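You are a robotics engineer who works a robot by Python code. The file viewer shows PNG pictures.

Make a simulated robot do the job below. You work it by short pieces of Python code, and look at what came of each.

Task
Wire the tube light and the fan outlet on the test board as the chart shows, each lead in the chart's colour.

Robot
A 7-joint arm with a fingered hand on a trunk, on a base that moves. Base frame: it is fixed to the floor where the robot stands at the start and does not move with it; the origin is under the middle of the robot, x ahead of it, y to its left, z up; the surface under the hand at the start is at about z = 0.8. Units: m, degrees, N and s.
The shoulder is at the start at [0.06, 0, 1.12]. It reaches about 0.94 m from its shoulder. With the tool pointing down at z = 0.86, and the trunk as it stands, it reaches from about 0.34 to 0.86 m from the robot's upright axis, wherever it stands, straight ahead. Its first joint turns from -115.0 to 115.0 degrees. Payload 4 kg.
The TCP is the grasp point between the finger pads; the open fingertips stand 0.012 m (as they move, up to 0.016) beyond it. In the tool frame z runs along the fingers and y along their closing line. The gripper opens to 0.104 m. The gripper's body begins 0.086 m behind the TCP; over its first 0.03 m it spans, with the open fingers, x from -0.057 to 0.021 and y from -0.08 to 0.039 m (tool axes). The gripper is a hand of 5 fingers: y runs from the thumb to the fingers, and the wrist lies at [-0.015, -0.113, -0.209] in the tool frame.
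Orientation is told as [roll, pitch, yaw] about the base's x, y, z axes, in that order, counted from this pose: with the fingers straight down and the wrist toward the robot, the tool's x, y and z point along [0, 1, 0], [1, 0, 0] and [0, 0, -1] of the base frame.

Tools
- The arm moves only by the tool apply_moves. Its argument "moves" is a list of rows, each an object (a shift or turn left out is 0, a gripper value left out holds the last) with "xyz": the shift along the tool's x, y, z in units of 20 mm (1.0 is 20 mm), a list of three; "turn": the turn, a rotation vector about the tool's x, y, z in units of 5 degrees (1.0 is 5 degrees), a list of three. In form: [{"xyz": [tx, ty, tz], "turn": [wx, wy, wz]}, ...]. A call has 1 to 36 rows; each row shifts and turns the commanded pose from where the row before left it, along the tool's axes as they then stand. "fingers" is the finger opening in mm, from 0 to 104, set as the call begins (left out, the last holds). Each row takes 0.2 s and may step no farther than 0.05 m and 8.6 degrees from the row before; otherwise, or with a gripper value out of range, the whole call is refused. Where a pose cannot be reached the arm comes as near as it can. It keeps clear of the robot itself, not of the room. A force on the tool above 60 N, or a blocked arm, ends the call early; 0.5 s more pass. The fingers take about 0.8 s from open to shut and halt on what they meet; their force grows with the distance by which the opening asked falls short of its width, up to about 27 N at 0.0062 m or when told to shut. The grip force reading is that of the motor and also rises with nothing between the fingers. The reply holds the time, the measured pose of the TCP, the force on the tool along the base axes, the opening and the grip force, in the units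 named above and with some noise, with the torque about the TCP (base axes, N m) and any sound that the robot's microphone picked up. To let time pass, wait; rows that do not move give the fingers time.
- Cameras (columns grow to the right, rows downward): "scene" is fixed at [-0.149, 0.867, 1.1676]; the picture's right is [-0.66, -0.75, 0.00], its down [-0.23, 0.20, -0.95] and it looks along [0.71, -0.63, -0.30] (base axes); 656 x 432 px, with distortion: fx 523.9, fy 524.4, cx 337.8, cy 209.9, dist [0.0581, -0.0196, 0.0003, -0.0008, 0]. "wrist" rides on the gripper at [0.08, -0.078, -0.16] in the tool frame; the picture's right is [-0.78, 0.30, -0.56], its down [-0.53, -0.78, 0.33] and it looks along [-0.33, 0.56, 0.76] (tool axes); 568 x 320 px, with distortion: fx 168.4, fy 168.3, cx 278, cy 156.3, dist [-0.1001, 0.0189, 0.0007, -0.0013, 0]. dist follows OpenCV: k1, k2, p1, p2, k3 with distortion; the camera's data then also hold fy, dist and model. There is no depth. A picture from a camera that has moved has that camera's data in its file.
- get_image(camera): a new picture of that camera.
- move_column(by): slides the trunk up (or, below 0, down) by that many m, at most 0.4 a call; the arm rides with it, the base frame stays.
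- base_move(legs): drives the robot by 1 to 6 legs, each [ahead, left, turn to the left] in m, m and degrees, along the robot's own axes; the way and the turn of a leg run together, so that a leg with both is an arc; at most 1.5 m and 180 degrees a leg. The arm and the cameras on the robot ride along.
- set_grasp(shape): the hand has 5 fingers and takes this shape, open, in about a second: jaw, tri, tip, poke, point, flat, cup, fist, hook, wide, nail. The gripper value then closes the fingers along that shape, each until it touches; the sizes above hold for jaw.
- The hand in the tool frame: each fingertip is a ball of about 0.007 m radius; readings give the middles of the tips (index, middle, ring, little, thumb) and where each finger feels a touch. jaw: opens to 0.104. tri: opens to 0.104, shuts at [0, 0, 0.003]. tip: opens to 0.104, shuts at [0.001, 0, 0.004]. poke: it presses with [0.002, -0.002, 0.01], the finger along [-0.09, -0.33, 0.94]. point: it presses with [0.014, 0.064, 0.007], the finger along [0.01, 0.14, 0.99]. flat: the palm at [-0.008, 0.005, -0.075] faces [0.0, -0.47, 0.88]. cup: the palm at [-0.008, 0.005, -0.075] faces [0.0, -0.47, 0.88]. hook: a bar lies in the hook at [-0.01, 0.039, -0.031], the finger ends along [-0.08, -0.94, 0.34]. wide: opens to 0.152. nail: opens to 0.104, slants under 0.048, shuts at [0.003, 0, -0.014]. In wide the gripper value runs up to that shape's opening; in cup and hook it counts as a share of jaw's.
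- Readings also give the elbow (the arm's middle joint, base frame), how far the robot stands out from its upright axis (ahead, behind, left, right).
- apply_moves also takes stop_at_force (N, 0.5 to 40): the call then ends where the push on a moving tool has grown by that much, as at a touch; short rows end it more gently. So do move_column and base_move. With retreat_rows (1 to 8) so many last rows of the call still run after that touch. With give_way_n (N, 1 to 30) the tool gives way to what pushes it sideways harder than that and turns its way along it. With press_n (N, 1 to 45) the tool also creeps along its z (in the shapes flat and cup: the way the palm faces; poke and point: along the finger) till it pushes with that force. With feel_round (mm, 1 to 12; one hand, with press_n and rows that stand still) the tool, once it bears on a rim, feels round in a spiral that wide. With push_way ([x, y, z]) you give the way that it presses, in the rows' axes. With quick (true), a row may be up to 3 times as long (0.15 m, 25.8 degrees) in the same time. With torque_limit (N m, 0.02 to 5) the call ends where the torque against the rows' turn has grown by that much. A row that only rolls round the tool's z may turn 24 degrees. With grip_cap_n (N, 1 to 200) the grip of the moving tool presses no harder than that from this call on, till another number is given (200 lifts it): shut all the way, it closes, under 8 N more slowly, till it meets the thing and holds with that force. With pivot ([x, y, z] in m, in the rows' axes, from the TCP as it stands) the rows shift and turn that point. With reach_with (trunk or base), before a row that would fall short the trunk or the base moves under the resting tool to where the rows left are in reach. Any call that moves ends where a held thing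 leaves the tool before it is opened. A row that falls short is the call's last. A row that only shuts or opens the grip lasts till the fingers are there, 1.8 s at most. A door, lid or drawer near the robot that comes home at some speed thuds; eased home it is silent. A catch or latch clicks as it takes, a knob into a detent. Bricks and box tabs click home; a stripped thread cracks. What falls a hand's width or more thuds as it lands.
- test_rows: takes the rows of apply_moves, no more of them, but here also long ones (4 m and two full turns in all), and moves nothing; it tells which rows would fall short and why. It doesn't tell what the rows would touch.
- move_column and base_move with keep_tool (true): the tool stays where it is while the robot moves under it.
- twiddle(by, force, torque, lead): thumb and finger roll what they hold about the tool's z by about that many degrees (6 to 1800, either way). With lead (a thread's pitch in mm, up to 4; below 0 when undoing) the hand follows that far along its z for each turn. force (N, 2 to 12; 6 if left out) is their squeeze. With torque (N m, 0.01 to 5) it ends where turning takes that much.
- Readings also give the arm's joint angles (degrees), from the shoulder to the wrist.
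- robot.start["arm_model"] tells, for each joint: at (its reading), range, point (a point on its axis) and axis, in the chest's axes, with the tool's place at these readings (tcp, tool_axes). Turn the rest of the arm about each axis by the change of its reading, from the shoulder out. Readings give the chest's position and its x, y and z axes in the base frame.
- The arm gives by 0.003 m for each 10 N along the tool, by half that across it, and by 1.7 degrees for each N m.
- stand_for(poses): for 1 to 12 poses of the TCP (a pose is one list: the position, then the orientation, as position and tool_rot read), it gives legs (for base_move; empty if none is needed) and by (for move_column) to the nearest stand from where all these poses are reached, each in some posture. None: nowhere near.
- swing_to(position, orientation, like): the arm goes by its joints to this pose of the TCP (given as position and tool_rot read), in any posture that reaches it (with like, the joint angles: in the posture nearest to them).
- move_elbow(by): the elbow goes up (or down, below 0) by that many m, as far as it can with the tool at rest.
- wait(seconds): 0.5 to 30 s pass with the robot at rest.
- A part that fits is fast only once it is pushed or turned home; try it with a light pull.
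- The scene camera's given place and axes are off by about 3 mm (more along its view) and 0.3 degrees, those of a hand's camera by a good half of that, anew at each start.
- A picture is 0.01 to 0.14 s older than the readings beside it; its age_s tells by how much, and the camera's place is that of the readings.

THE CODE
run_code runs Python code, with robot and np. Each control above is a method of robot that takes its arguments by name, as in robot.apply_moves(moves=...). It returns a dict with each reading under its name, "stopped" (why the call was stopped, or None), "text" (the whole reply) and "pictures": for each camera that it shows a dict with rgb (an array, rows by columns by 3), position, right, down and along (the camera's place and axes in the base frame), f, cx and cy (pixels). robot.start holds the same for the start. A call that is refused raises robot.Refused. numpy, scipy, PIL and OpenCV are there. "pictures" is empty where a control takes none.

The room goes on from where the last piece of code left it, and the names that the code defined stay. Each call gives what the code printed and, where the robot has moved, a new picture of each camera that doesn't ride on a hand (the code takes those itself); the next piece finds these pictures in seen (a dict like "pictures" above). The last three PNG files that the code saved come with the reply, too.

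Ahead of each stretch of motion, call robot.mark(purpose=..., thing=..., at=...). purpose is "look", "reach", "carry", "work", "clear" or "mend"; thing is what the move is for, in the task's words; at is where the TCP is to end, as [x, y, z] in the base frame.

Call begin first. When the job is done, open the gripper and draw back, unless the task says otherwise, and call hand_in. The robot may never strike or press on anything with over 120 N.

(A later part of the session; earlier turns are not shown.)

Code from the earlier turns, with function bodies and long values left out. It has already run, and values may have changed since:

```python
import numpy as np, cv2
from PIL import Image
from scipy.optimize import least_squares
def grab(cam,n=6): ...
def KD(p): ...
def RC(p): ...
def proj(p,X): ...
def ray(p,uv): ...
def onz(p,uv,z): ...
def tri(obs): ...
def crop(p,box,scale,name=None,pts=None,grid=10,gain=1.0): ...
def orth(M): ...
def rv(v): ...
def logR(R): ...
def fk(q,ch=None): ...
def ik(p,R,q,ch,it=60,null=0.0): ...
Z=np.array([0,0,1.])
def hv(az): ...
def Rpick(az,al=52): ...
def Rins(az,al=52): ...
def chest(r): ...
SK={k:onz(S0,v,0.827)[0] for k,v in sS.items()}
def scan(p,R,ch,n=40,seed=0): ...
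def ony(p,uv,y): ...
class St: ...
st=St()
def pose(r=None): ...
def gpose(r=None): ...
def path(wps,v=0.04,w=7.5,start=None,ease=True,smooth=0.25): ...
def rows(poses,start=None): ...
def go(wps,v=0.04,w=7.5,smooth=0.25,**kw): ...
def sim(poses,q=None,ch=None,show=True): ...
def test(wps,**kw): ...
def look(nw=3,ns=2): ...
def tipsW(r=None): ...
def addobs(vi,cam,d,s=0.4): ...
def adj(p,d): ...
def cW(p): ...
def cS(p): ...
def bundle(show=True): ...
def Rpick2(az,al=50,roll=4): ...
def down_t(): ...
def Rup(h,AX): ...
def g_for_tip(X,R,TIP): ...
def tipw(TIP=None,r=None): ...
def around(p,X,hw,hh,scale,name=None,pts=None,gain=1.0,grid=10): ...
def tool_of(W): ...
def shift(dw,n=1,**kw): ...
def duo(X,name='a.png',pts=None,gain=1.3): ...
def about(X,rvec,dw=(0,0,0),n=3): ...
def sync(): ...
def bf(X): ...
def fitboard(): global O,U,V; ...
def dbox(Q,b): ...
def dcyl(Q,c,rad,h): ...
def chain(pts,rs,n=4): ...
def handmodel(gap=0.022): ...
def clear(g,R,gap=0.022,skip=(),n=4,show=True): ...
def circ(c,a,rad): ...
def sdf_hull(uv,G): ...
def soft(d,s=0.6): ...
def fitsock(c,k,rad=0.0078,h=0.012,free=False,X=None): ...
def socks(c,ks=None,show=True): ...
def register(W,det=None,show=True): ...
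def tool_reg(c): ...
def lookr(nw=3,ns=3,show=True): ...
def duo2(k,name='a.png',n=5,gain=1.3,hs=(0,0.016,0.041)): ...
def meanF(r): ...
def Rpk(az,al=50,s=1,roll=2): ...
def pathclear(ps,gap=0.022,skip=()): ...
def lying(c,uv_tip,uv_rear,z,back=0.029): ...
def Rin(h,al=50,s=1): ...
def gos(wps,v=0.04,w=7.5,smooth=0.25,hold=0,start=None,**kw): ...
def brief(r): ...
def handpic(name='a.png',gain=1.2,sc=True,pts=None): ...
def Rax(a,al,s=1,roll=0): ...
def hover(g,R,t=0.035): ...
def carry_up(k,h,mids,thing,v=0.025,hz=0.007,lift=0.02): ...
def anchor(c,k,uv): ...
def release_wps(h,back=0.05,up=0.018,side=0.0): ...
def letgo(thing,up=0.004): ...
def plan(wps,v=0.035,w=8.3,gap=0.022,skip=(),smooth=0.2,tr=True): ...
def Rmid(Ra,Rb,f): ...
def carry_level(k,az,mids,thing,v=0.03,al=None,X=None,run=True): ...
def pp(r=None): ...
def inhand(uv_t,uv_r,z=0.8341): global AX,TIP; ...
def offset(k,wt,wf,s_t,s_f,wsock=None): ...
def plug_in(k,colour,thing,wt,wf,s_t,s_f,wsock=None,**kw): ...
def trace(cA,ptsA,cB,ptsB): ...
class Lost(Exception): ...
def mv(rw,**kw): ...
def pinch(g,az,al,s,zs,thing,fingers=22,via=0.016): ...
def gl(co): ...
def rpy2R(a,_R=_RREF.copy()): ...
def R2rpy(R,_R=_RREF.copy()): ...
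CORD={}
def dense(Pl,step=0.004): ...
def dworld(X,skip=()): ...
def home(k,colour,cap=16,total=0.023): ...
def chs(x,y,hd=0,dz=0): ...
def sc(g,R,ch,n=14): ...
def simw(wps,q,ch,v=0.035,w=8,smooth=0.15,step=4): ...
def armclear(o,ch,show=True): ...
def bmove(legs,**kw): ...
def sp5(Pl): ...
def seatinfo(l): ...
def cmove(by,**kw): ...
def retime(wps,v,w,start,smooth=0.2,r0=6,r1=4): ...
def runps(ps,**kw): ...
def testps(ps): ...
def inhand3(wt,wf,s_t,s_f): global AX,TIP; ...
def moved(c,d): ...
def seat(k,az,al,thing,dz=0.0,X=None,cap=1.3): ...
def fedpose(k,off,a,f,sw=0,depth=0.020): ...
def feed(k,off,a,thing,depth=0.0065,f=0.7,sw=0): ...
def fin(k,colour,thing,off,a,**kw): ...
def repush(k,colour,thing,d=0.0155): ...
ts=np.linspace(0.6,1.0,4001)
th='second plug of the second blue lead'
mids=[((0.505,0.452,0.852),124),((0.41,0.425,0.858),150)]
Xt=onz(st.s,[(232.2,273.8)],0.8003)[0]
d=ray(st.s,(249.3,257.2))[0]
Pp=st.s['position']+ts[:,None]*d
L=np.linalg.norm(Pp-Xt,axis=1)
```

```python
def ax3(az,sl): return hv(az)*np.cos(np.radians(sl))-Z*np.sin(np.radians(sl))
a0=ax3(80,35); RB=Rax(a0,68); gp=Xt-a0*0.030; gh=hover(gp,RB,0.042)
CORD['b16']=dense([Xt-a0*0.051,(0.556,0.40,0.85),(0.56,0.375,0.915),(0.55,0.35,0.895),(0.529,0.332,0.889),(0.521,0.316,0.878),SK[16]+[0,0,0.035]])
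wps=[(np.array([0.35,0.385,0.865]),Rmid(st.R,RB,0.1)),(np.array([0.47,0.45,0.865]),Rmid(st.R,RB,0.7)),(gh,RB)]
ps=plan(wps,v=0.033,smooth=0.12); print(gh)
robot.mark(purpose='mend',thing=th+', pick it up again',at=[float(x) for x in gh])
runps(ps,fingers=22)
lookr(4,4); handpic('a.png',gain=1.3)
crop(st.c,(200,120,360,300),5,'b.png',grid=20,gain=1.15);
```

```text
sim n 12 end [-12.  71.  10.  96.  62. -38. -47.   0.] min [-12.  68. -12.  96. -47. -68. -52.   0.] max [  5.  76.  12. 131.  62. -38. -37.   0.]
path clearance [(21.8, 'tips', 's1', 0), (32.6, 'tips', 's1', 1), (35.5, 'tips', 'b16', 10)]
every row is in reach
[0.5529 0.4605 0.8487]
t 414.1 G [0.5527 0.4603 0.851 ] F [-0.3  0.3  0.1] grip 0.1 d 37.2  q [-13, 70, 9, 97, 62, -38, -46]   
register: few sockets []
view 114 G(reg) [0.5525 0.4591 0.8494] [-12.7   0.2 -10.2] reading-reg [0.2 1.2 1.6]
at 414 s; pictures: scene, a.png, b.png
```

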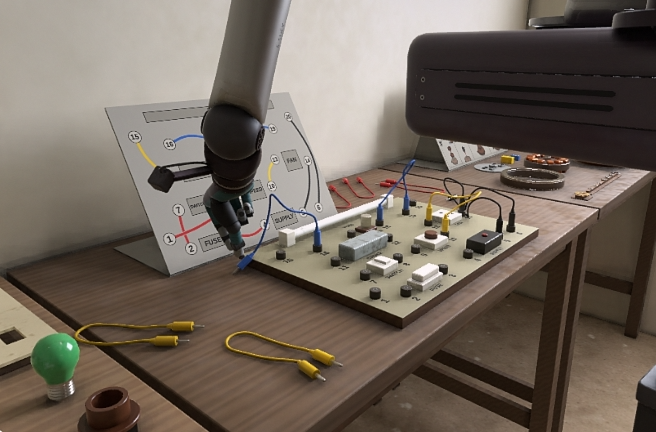

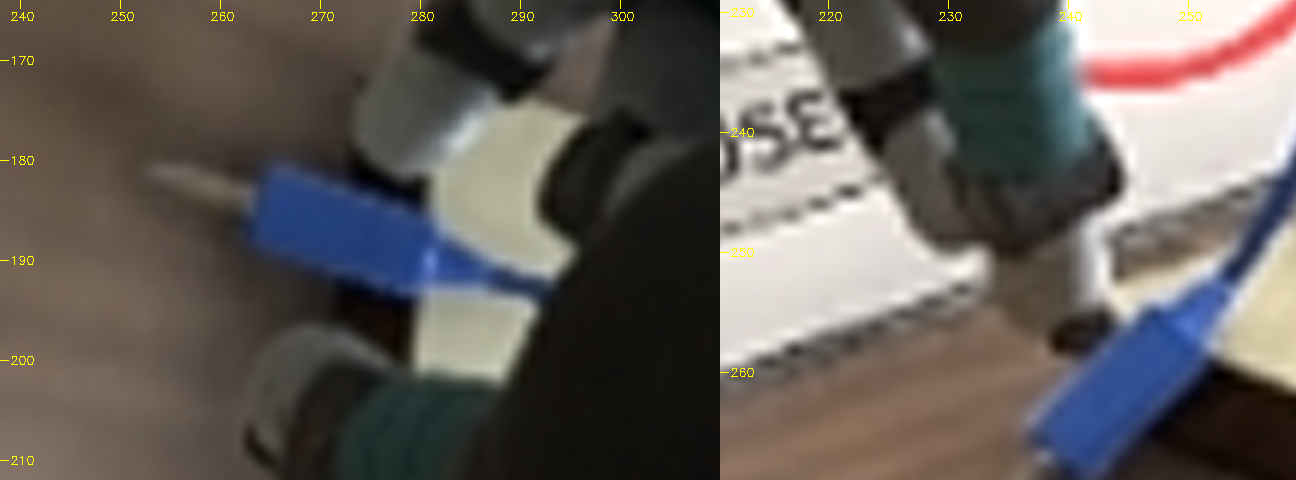

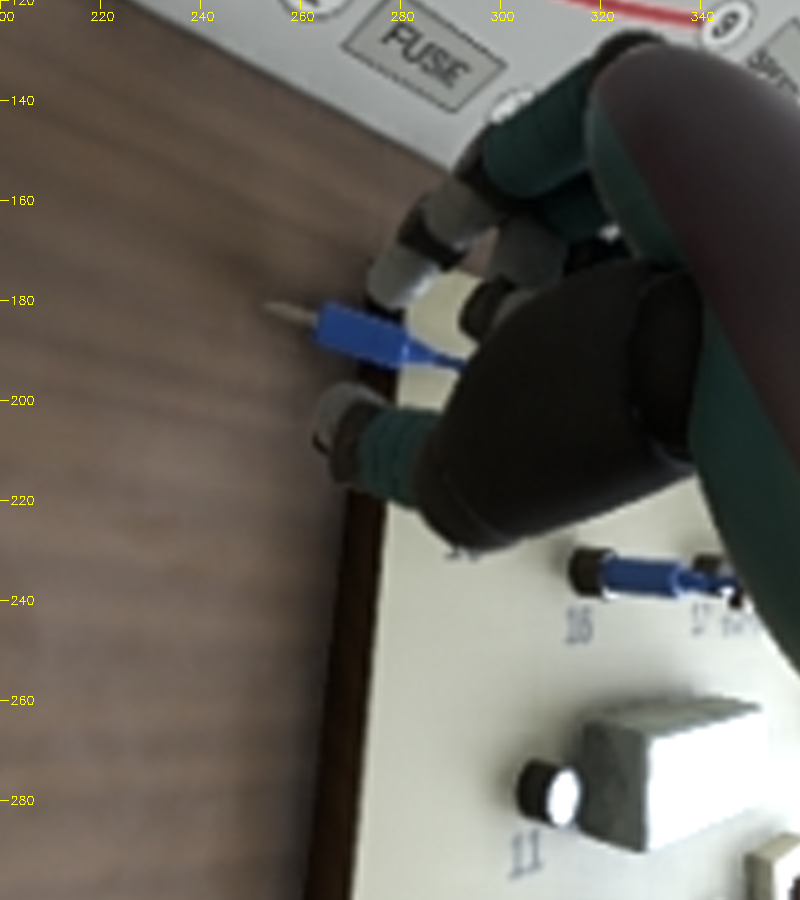

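```python
print('socket 11 pred',proj(st.c,SK[11]),'16',proj(st.c,SK[16]))
def fitplug(obs,x0,ztip=None,wz=0.0005):
    """obs: list of (camera,uv,distance from tip); returns tip, axis"""
    def f(x):
        a_=ax3(x[3],x[4]); r_=[(proj(c,x[:3]-a_*s_)[0]-uv)/0.3 for c,uv,s_ in obs]
        if ztip is not None: r_.append([(x[2]-ztip)/wz])
        return np.concatenate(r_)
    s_=least_squares(f,x0,x_scale=[.001,.001,.001,1,1]); C_=np.linalg.inv(s_.jac.T@s_.jac)
    print('tip',np.round(s_.x[:3],4),'az %.1f slope %.1f'%tuple(s_.x[3:]),'sd',np.round(np.sqrt(np.diag(C_))*[1e3,1e3,1e3,1,1],1),'res',np.round(s_.fun*0.3,1)); return s_.x[:3],ax3(*s_.x[3:])
obs=[(st.c,(252.7,180.8),0.0005),(st.c,(264.2,184.3),0.016),(st.c,(280.6,189.6),0.041),(st.s,(232.2,273.8),0.0005),(st.s,(239.2,267.2),0.016),(st.s,(249.3,257.2),0.041)]
Xt,a0=fitplug(obs,np.r_[Xt,80,35],ztip=0.8)
fitplug(obs,np.r_[Xt,80,35]);
Pl=[Xt-a0*s_ for s_ in (0,0.016,0.041,0.051)]
handpic('a.png',gain=1.3,pts=Pl)
```

```text
socket 11 pred [[311.9109 280.2517]] 16 [[321.6006 235.094 ]]
tip [0.568  0.4574 0.7998] az 86.2 slope 32.4 sd [0.4 0.4 0.4 1.3 1.3] res [ 0.1  0.  -0.9 -0.2 -0.5 -0.3  0.3 -0.3  0.1 -0.3  0.7 -0.7 -0.1]
tip [0.5682 0.4571 0.7994] az 85.8 slope 33.1 sd [0.5 0.5 0.6 1.5 1.7] res [ 0.1 -0.  -0.9 -0.2 -0.5 -0.3  0.3 -0.2  0.1 -0.2  0.7 -0.7]
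at 414 s; pictures: a.png
```

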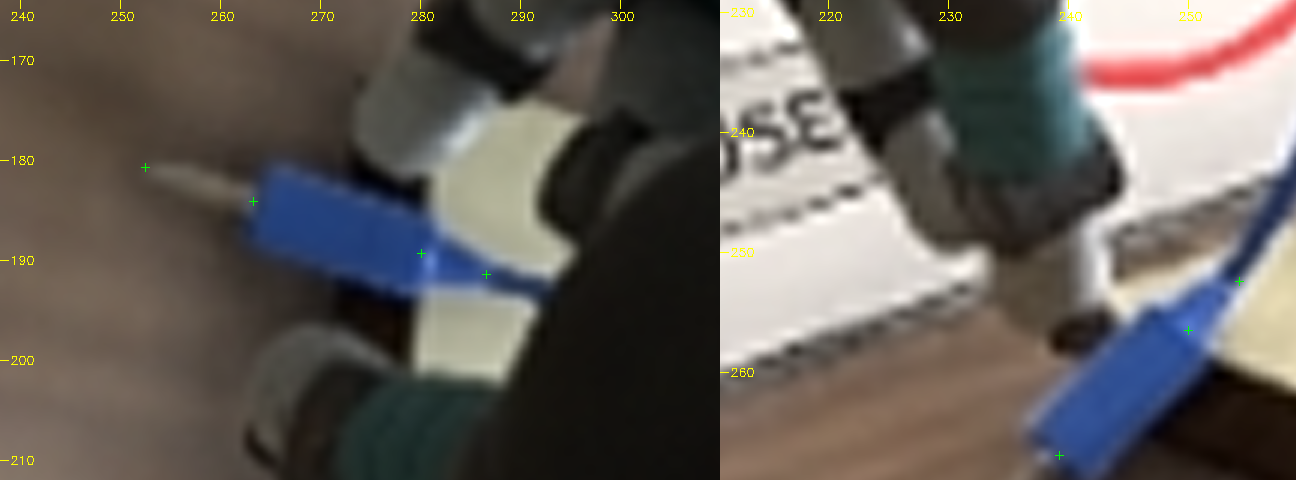

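```python
RB=Rax(a0,64); gp=Xt-a0*0.031+RB[:,1]*0.0008
nrm=np.cross(RB[:,1],a0); nrm*=np.sign(nrm[2])
clear(gp,RB,0.022,skip=('table',))
robot.mark(purpose='reach',thing=th,at=[float(x) for x in gp])
gos([(gp+nrm*0.014,RB),(gp,RB)],v=0.010,smooth=0.08,hold=1)
lookr(4,4); handpic('a.png',gain=1.3,pts=[Xt-a0*s_ for s_ in (0,0.016,0.041)]); print((st.g-gp)*1000)
```

```text
[(1.1, 'curl', 'b16'), (8.6, 'index', 'board'), (10.0, 'palm', 'b16'), (12.3, 'tips', 'b16')]
t 415.9 G [0.5662 0.4316 0.8188] F [ 1.  -0.7  0.4] grip 0.1 d 37.2  q [-2, 75, 12, 95, 36, -34, -35]   
register: few sockets []
view 115 G(reg) [0.5684 0.4317 0.8171] [-6.6 -0.2 -3.5] reading-reg [-2.1 -0.1  1.6]
[1.2993 0.5617 0.737 ]
at 416 s; pictures: scene, a.png
```

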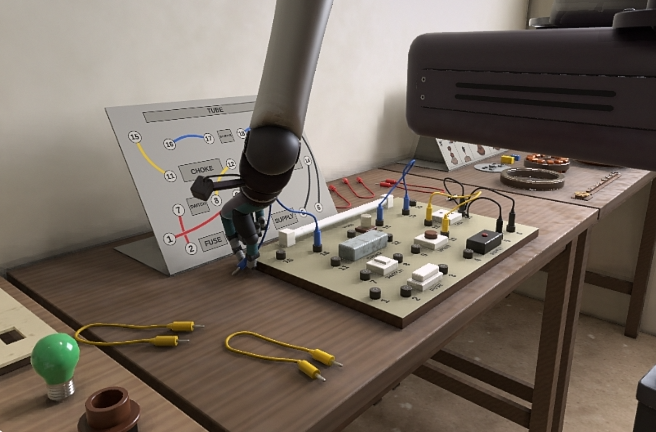

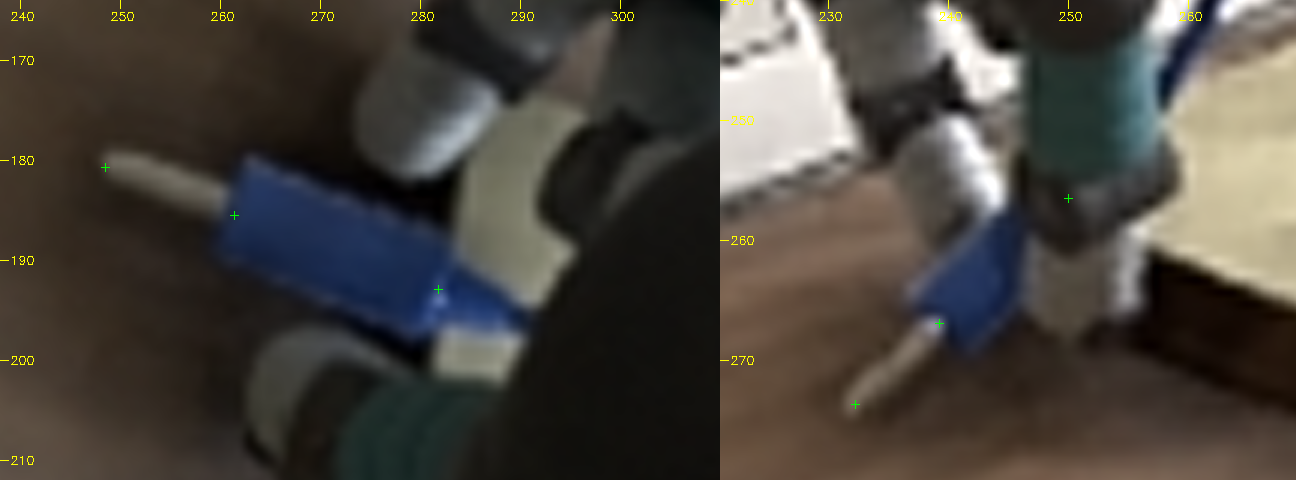

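```python
r=mv(shift(-nrm*0.0009,1)+[{'xyz':[0,0,0]}]*1,fingers=0,grip_cap_n=6); 
r=mv([{'xyz':[0,0,0]}]*1,fingers=0,grip_cap_n=6) if r['grasp_force']<2 else r
seatinfo(r)
lookr(4,4); handpic('a.png',gain=1.3)
```

```text
t 417.8 G [0.5668 0.4311 0.8188] F [ 0.3  0.  -0.2] grip 5.9 d 22.3 touch IT q [-2, 76, 12, 95, 36, -34, -35]   
417.8 touch dz [np.float64(0.1), np.float64(-0.3)] d 22.3 gap 0.0077 F -0.2 grip 5.9 Gz 0.8188
register: few sockets []
view 116 G(reg) [0.5685 0.4315 0.8178] [-6.6 -0.2 -3.5] reading-reg [-1.7 -0.4  1. ]
at 418 s; pictures: scene, a.png
```

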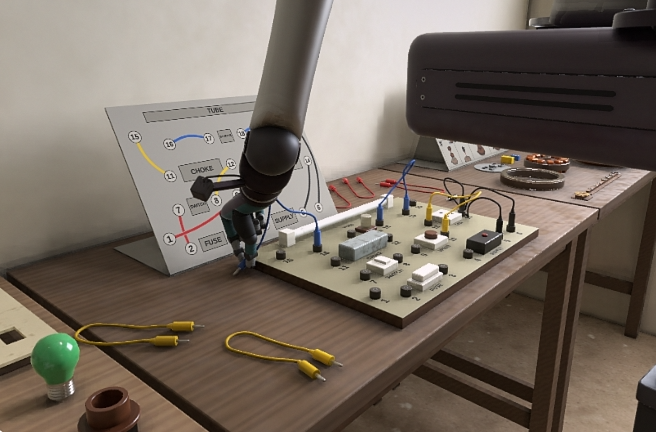

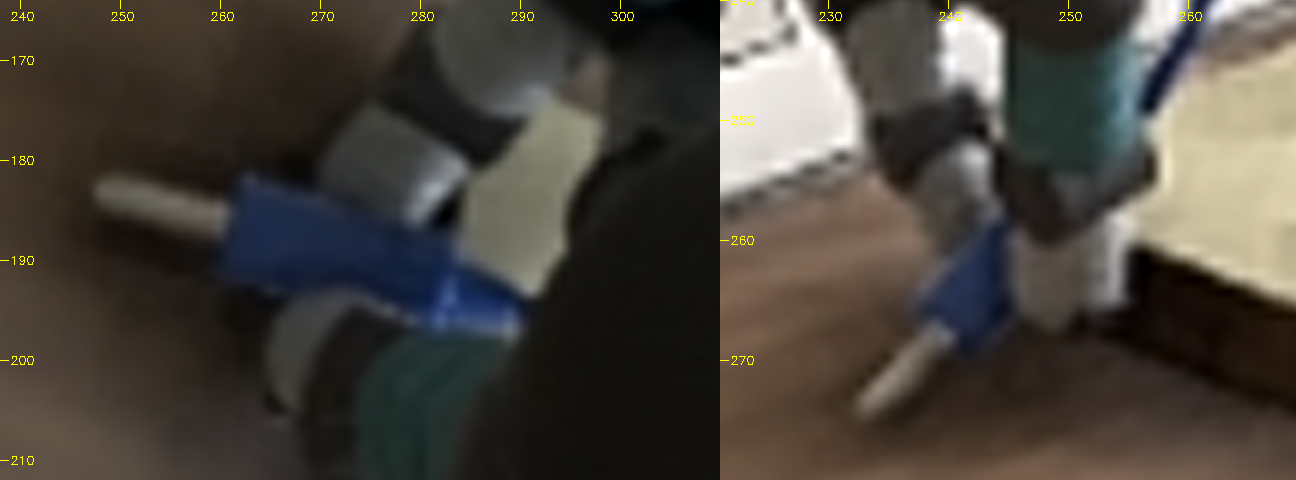

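```python
obs=[(st.c,(247.5,182.9),0.0005),(st.c,(261.0,186.7),0.016),(st.c,(282.3,192.2),0.041),(st.s,(232.7,274.4),0.0005),(st.s,(239.6,267.2),0.016)]
Xt,a0=fitplug(obs,np.r_[Xt,86,32])
TIP=(Xt-st.p)@st.R; AX=a0@st.R; print(TIP,AX,np.degrees(np.arctan2(AX[0],AX[2])))
CORD.pop('b16')
for h in (160,168,176):
  for tl in (0,6):
    Ri=rv(np.cross(hv(h),Z)*np.radians(tl))@Rup(h,AX); print(h,tl,'eff al',round(np.degrees(np.arccos(-Ri[2,2]))),end=' '); clear(g_for_tip(SK[17]-[0,0,0.006],Ri,TIP),Ri,0.012,skip=('s17',),n=3)
```

```text
tip [0.5655 0.4571 0.7996] az 91.4 slope 34.4 sd [0.5 0.5 0.7 2.1 4.1] res [ 0.3  0.  -0.3 -0.2 -0.6 -0.1  0.7 -0.4  0.  -0.2]
[ 0.0278 -0.0038  0.0188] [ 0.8814 -0.0736  0.4665] 62.10999112391547
160 0 eff al 62 [(5.5, 'cam', 's3'), (14.6, 'thumb', 'choke'), (16.2, 'cam', 'board')]
160 6 eff al 56 [(17.3, 'tips', 'can'), (19.0, 'thumb', 'choke'), (20.8, 'thumb', 'can')]
168 0 eff al 62 [(15.9, 'thumb', 'choke'), (16.2, 'cam', 'board'), (18.0, 'tips', 'can')]
168 6 eff al 56 [(16.9, 'tips', 'can'), (17.7, 'thumb', 'can'), (20.7, 'thumb', 'choke')]
176 0 eff al 62 [(4.6, 'cam', 's4'), (14.6, 'cam', 'supply'), (16.2, 'cam', 'board')]
176 6 eff al 56 [(14.9, 'thumb', 'can'), (16.8, 'tips', 'can'), (23.4, 'thumb', 'choke')]
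at 418 s; pictures: none, as the robot has not moved
```

```python
Ri=rv(np.cross(hv(168),Z)*np.radians(3))@Rup(168,AX); gi=g_for_tip(SK[17]+[0,0,0.008],Ri,TIP)
Ra=st.R.copy()
wps=[(st.g+[-0.004,0.003,0.02],Ra),(np.array([0.54,0.435,0.865]),Rmid(Ra,Ri,0.1)),(np.array([0.48,0.395,0.90]),Rmid(Ra,Ri,0.4)),(np.array([0.445,0.31,0.91]),Rmid(Ra,Ri,0.8)),(np.array([0.485,0.24,0.90]),Ri),(gi+[-0.004,0,0.014],Ri),(gi,Ri)]
ps=retime(wps,0.025,8,(st.g,st.R),smooth=0.12,r0=2,r1=2); sim(ps); pathclear(ps[1:],0.012,skip=('s17',))
robot.mark(purpose='carry',thing=th+' to socket 17',at=[float(x) for x in gi])
if testps(ps):
    runps(ps,fingers=0,grip_cap_n=8)
    duo2(17,hs=(0,0.008,0.024,0.049),gain=1.2); seatinfo(st.r)
    crop(st.c,(0,0,568,320),2.2,'b.png',grid=50,gain=1.15)
    crop(st.s,(250,140,450,300),5,'c.png',grid=20,gain=1.3)
```

```text
sim n 19 end [ 21.  85. -19.  96. -56. -85. -56.   0.] min [ -2.  67. -23.  96. -56. -94. -60.   0.] max [ 21.  85.  12. 127.  36. -34. -34.   0.]
path clearance [(23.5, 'tips', 'can', 17), (27.5, 'tips', 'can', 16), (32.1, 'index', 'board', 0)]
every row is in reach
t 423.1 G [0.5347 0.221  0.8678] F [ 0.5  0.1 -0.1] grip 8.0 d 19.9 touch IT q [8, 91, -32, 96, -43, -95, -47]   
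register: few sockets [11]
reg n 1 rot [ 0.08 -0.03 -0.01] mm [-0.3 -1.1 -0.5] med res 0.14
view 117 G(reg) [0.5337 0.2223 0.8656] [-59.   -4.1  77.6] reading-reg [ 1.  -1.2  2.2]
423.1 touch dz [np.float64(0.2), np.float64(-0.7)] d 19.9 gap 0.0064 F -0.1 grip 8.0 Gz 0.8678
at 423 s; pictures: scene, a.png, b.png, c.png
```

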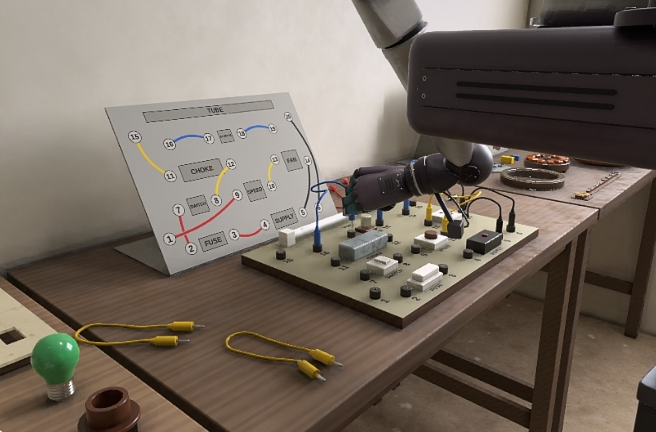

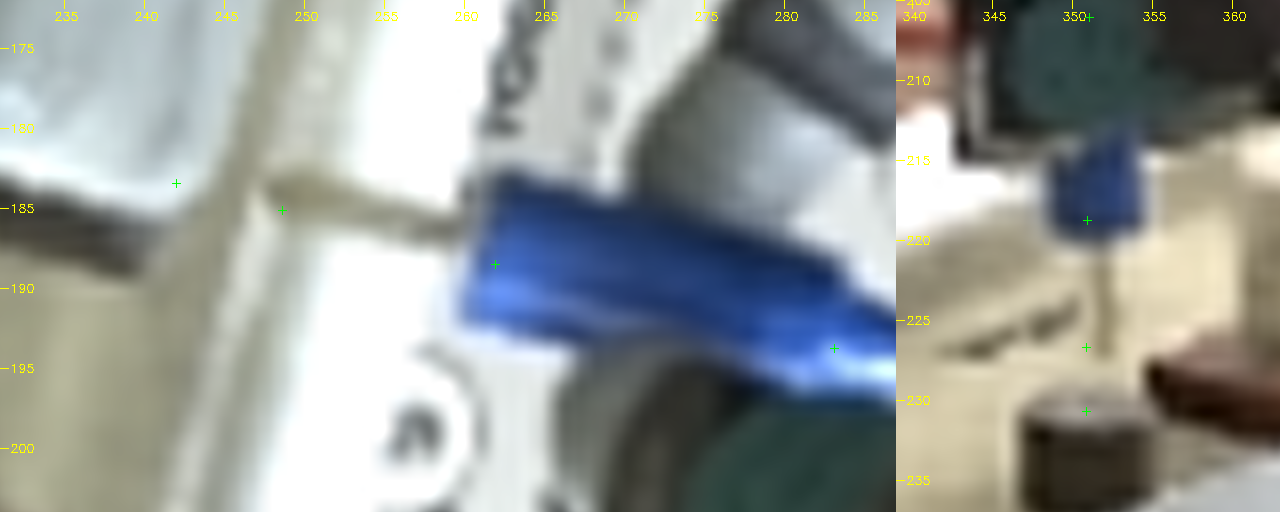

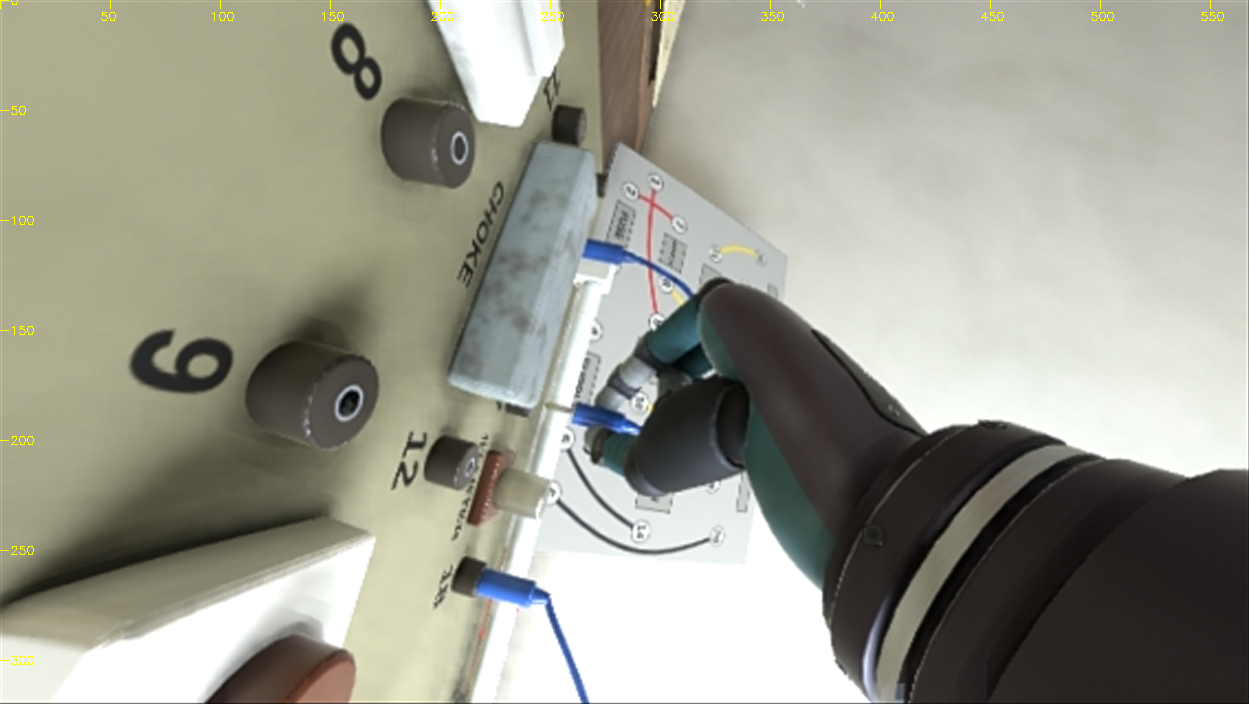

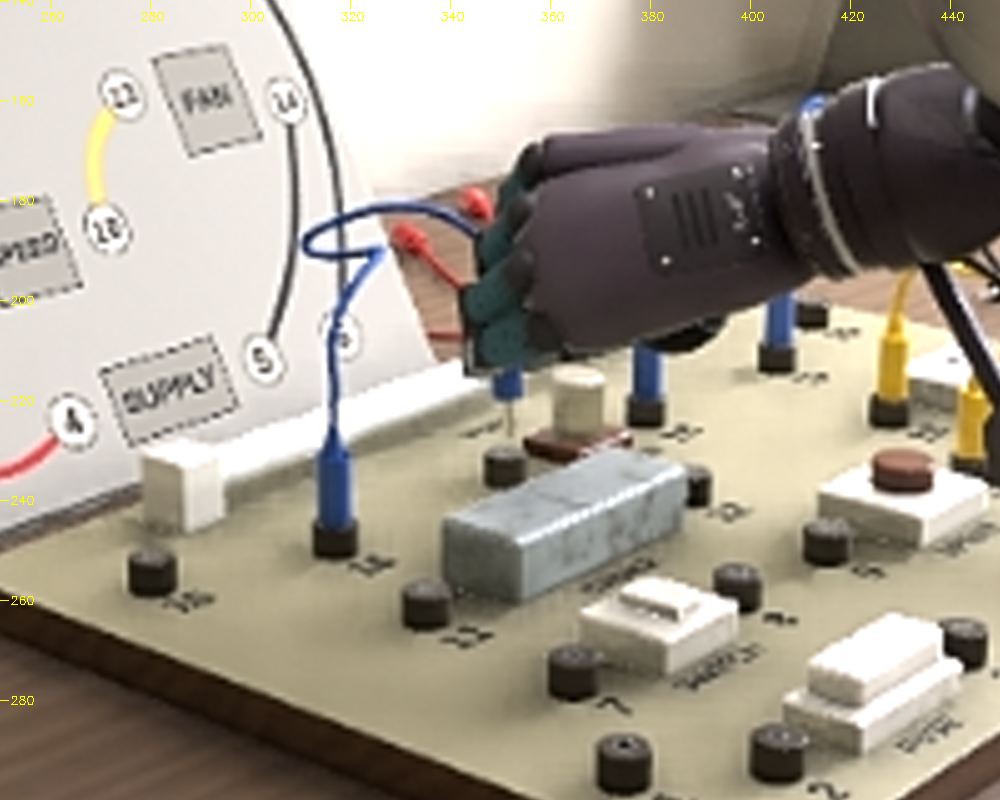

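```python
def sockzoom(ks,name='a.png',hw=12,sc_=13):
    Image.fromarray(np.hstack([around(st.c,SK[k],hw,hw,sc_,pts=[SK[k]],grid=5,gain=1.5) for k in ks])).save(name); print({k:np.round(proj(st.c,SK[k])[0],1) for k in ks})
sockzoom([8,9,12,11])
```

```text
{8: array([206.5,  66.3]), 9: array([155.6, 183.2]), 12: array([212.7, 212.8]), 11: array([264.4,  57.9])}
at 423 s; pictures: a.png
```

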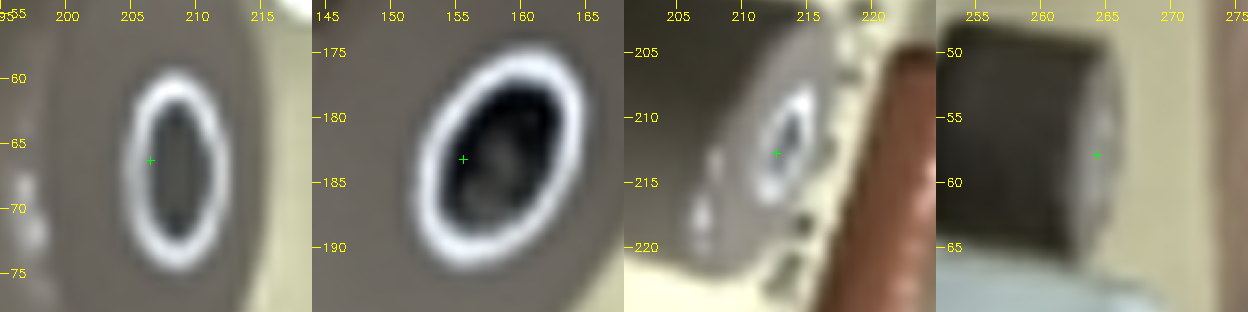

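```python
off,a=offset(17,(247.6,183.9),(261.6,187.4),(351.9,227.5),(351.4,219.3),wsock=(242.5,182.8))
for f in (0,0.5):
    for dp in (0.0065,0.02):
        print(f,dp,end=' '); clear(*fedpose(17,off,a,f,0,dp),0.012,skip=('s17',))
```

```text
tip mm [-2.5 -0.3  6.8] [array([0.13, 0.07]), array([-0.  ,  0.09])] lean [4.4 1.1] len 16.4
0 0.0065 [(17.0, 'thumb', 'choke'), (19.0, 'thumb', 'can'), (19.4, 'tips', 'can'), (25.1, 'index', 'choke')]
0 0.02 [(5.2, 'thumb', 'choke'), (11.9, 'cam', 'board'), (13.0, 'index', 'choke'), (15.8, 'tips', 'starter')]
0.5 0.0065 [(15.0, 'thumb', 'choke'), (17.2, 'cam', 'board'), (19.2, 'thumb', 'can'), (19.2, 'tips', 'can')]
0.5 0.02 [(3.2, 'thumb', 'choke'), (3.7, 'cam', 'board'), (11.4, 'index', 'choke'), (14.4, 'cam', 's4')]
at 423 s; pictures: none, as the robot has not moved
```

```python
r=feed(17,off,a,th,f=0,depth=0.007); F=meanF(r)
if F[2]<5.5 and np.hypot(F[0],F[1])<2.5:
    hz=st.g[2]-SK[17][2]
    Rn=rv(np.cross(hv(168),Z)*np.radians(3.5))@st.R
    gn=st.g-np.r_[a[:2],0]*hz
    gos([(gn,Rn)],v=0.001,w=2,hold=1,fingers=0,grip_cap_n=2)
    duo2(17,hs=(0,0.009,0.034),gain=1.2,n=3); seatinfo(st.r); print(st.g-SK[17])
```

```text
t 424.8 G [0.5373 0.2198 0.8548] F [-0.3 -0.2  3.6] grip 7.7 d 19.9 touch IT q [9, 93, -31, 94, -42, -95, -48]   
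t 426.9 G [0.5344 0.2205 0.8548] F [-0.7  0.7  1.2] grip 1.7 d 19.1 touch IT q [8, 92, -32, 95, -44, -92, -44]   
register: few sockets [11]
reg n 1 rot [0.07 0.01 0.01] mm [ 0.1 -0.9 -0.4] med res 0.12
view 118 G(reg) [0.5338 0.2202 0.852 ] [-55.7  -4.2  77.4] reading-reg [0.7 0.2 2.8]
426.9 touch dz [np.float64(-0.8), np.float64(-0.0)] d 19.1 gap 0.0046 F 1.2 grip 1.7 Gz 0.8548
[0.0006 0.0021 0.0238]
at 427 s; pictures: scene, a.png
```

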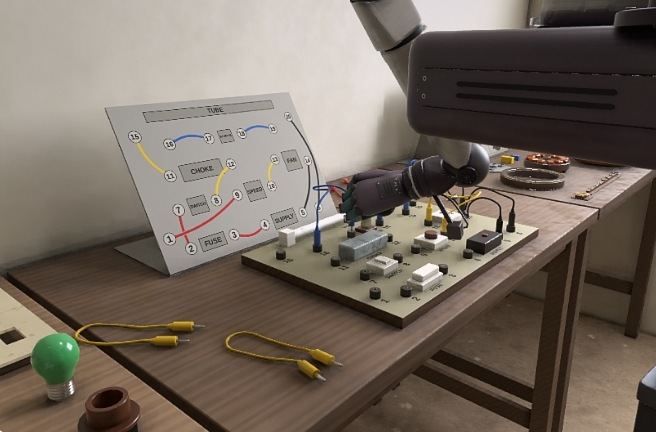

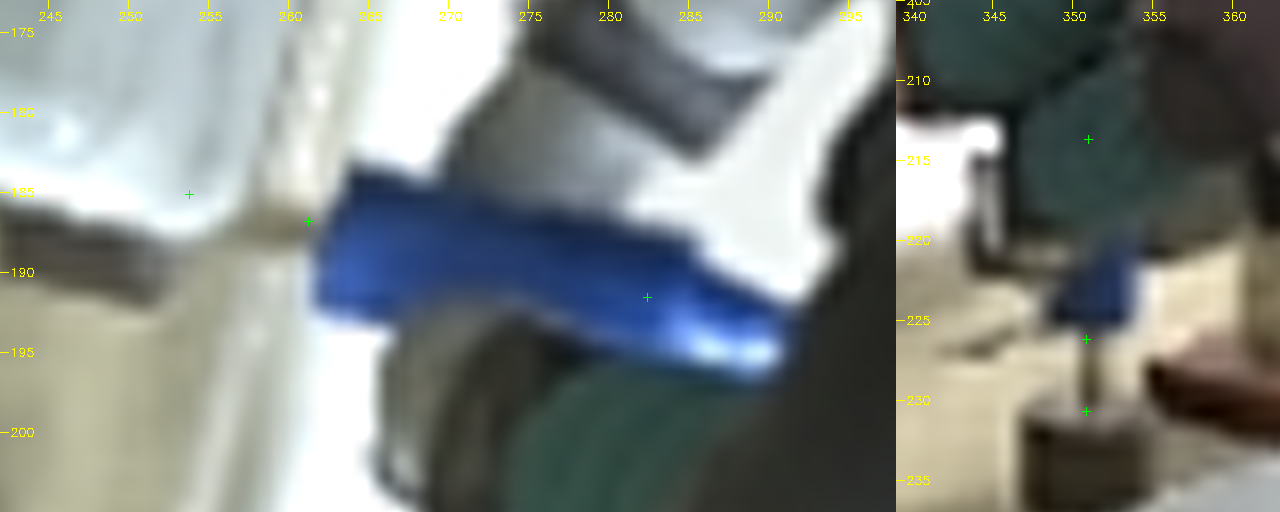

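```python
clear(st.g-[0,0,0.013],st.R,0.012,skip=('s17',))
repush(17,'blue',th,0.0165)
crop(st.s,(250,140,450,300),5,'c.png',grid=20,gain=1.3);
```

```text
[(7.3, 'thumb', 'choke'), (14.5, 'tips', 'starter'), (15.3, 'index', 'choke'), (15.4, 'thumb', 'can')]
t 427.6 G [0.5344 0.2208 0.8545] F [0.2 0.5 0.4] grip 16.2 d 13.8 touch IT q [8, 92, -32, 95, -44, -92, -44]   
t 429.6 G [0.5342 0.2208 0.8403] F [-1.2  1.7  9.3] grip 15.4 d 14.4 touch IT q [9, 94, -32, 92, -44, -92, -45] heard: snap  
register: few sockets []
view 119 G(reg) [0.5356 0.2202 0.8396] [-55.9  -4.3  77.3] reading-reg [-1.4  0.5  0.7]
{19: 'blue', 18: 'blue', 13: 'yellow', 10: 'yellow', 14: 'black', 5: 'black', 6: 'black', 16: 'blue', 17: 'blue'}
at 430 s; pictures: scene, a.png, c.png
```

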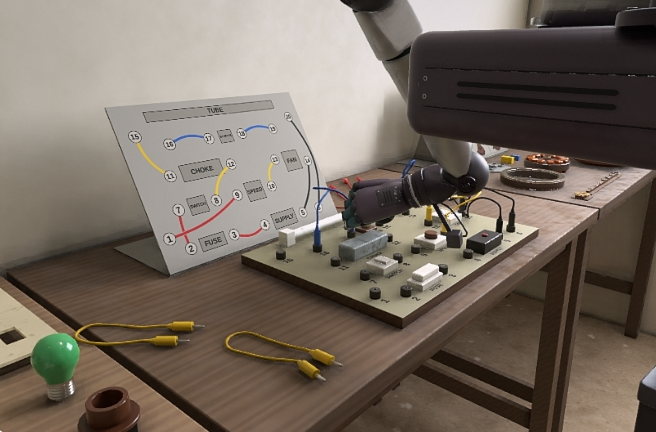

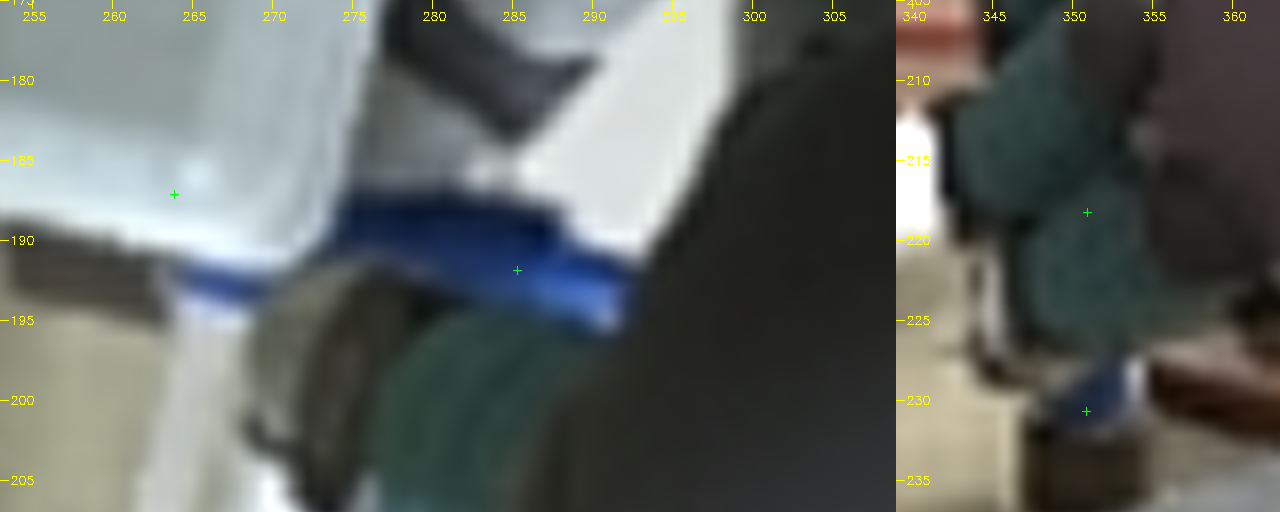

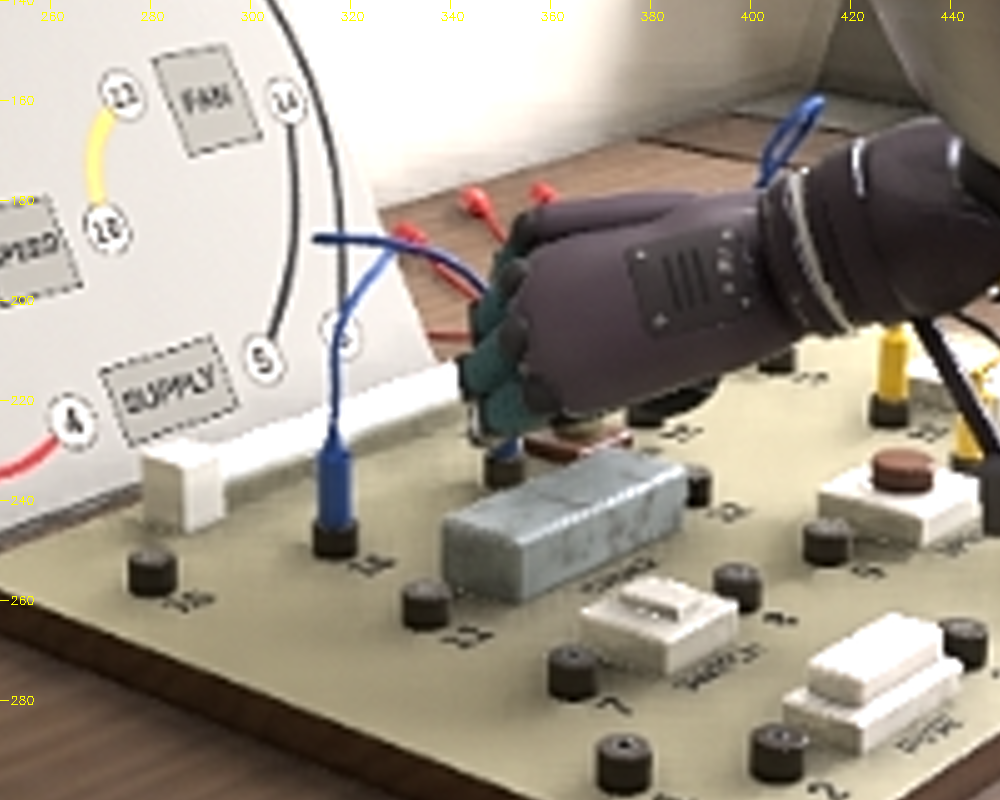

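```python
Sx=cS(grab('scene',6))
crop(Sx,(140,305,220,355),12,'a.png',grid=10,gain=1.2)
gY,azY=lying(Sx,(203.8,325.8),(171.3,325.6),0.8053,back=0.0305)
RB=Rpk(azY,78,1); gh=hover(np.r_[gY[:2],0.808],RB)
ga,Ra=st.g.copy(),st.R.copy()
wps=[(ga+hv(168)*0.012+[0,0,0.014],Ra),(ga+hv(168)*0.04+[0,0,0.045],Rmid(Ra,RB,0.05)),(np.array([0.44,0.33,0.91]),Rmid(Ra,RB,0.45)),(np.array([0.44,0.50,0.885]),Rmid(Ra,RB,0.9)),(gh,RB)]
ps=plan(wps,v=0.035,skip=('s17','p17'),smooth=0.12); print(gh)
```

```text
az 226.8 len 43.5 pinch [0.4583 0.6021 0.8053]
sim n 15 end [ -40.   89.  -38.   61. -111.  -82.   35.    0.] min [ -40.   71.  -41.   61. -111.  -92.  -48.    0.] max [ 10.  91. -31. 113. -46. -69.  35.   0.]
path clearance [(15.5, 'thumb', 'choke', 0), (27.6, 'tips', 'choke', 1), (38.7, 'tips', 'choke', 2)]
every row is in reach
[0.4607 0.5895 0.8406]
at 430 s; pictures: scene, a.png
```

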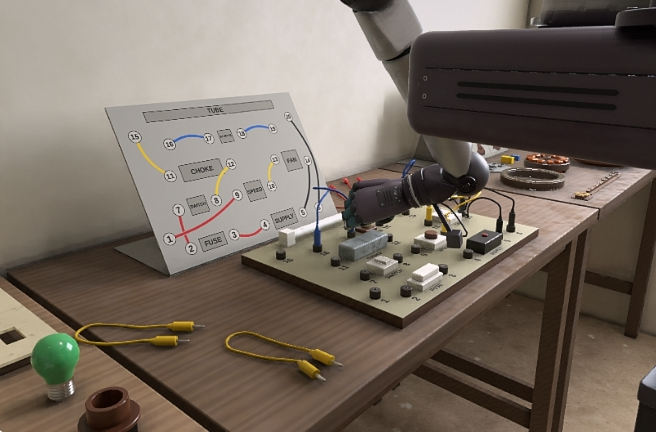

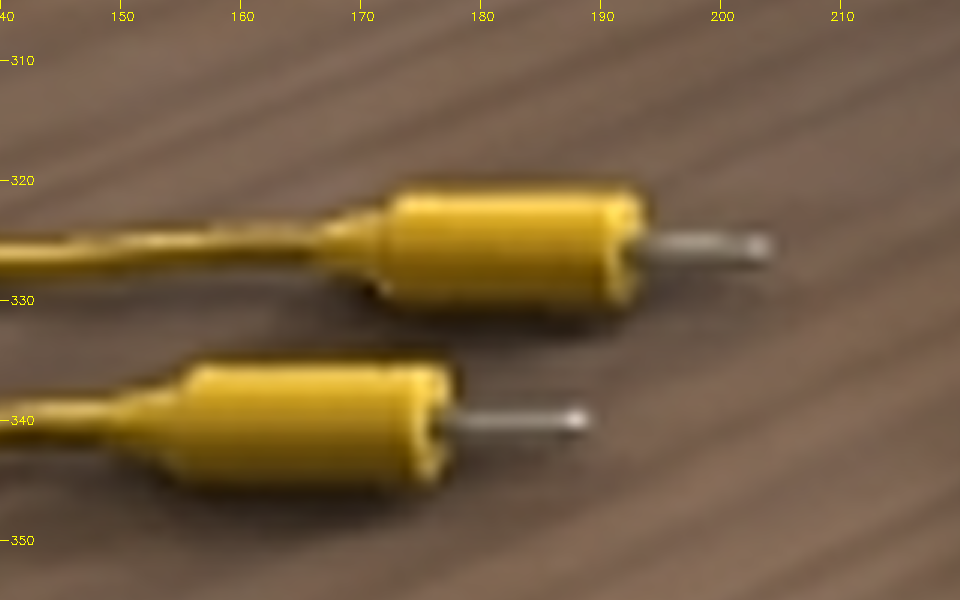

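```python
letgo('blue lead 16-17',up=0.005)
th='first plug of the second yellow lead'
robot.mark(purpose='reach',thing=th,at=[float(x) for x in gh])
runps(ps)
lookr(3,3); handpic('a.png',gain=1.2)
crop(st.s,(250,140,450,300),5,'c.png',grid=20,gain=1.3)
crop(st.c,(0,0,568,320),2.2,'b.png',grid=50,gain=1.15);
```

```text
t 430.4 G [0.534  0.2204 0.8422] F [ 0.7 -0.2 -0.1] grip 0.0 d 33.0  q [9, 93, -32, 93, -44, -92, -45]   
t 434.3 G [0.4586 0.5887 0.8437] F [0.4 0.7 0.9] grip 0.0 d 37.0  q [-44, 91, -44, 63, -105, -85, 33]   
register: few sockets []
view 120 G(reg) [0.4594 0.5888 0.8421] [ 12.1   2.1 137. ] reading-reg [-0.8 -0.   1.6]
at 434 s; pictures: scene, a.png, c.png, b.png
```

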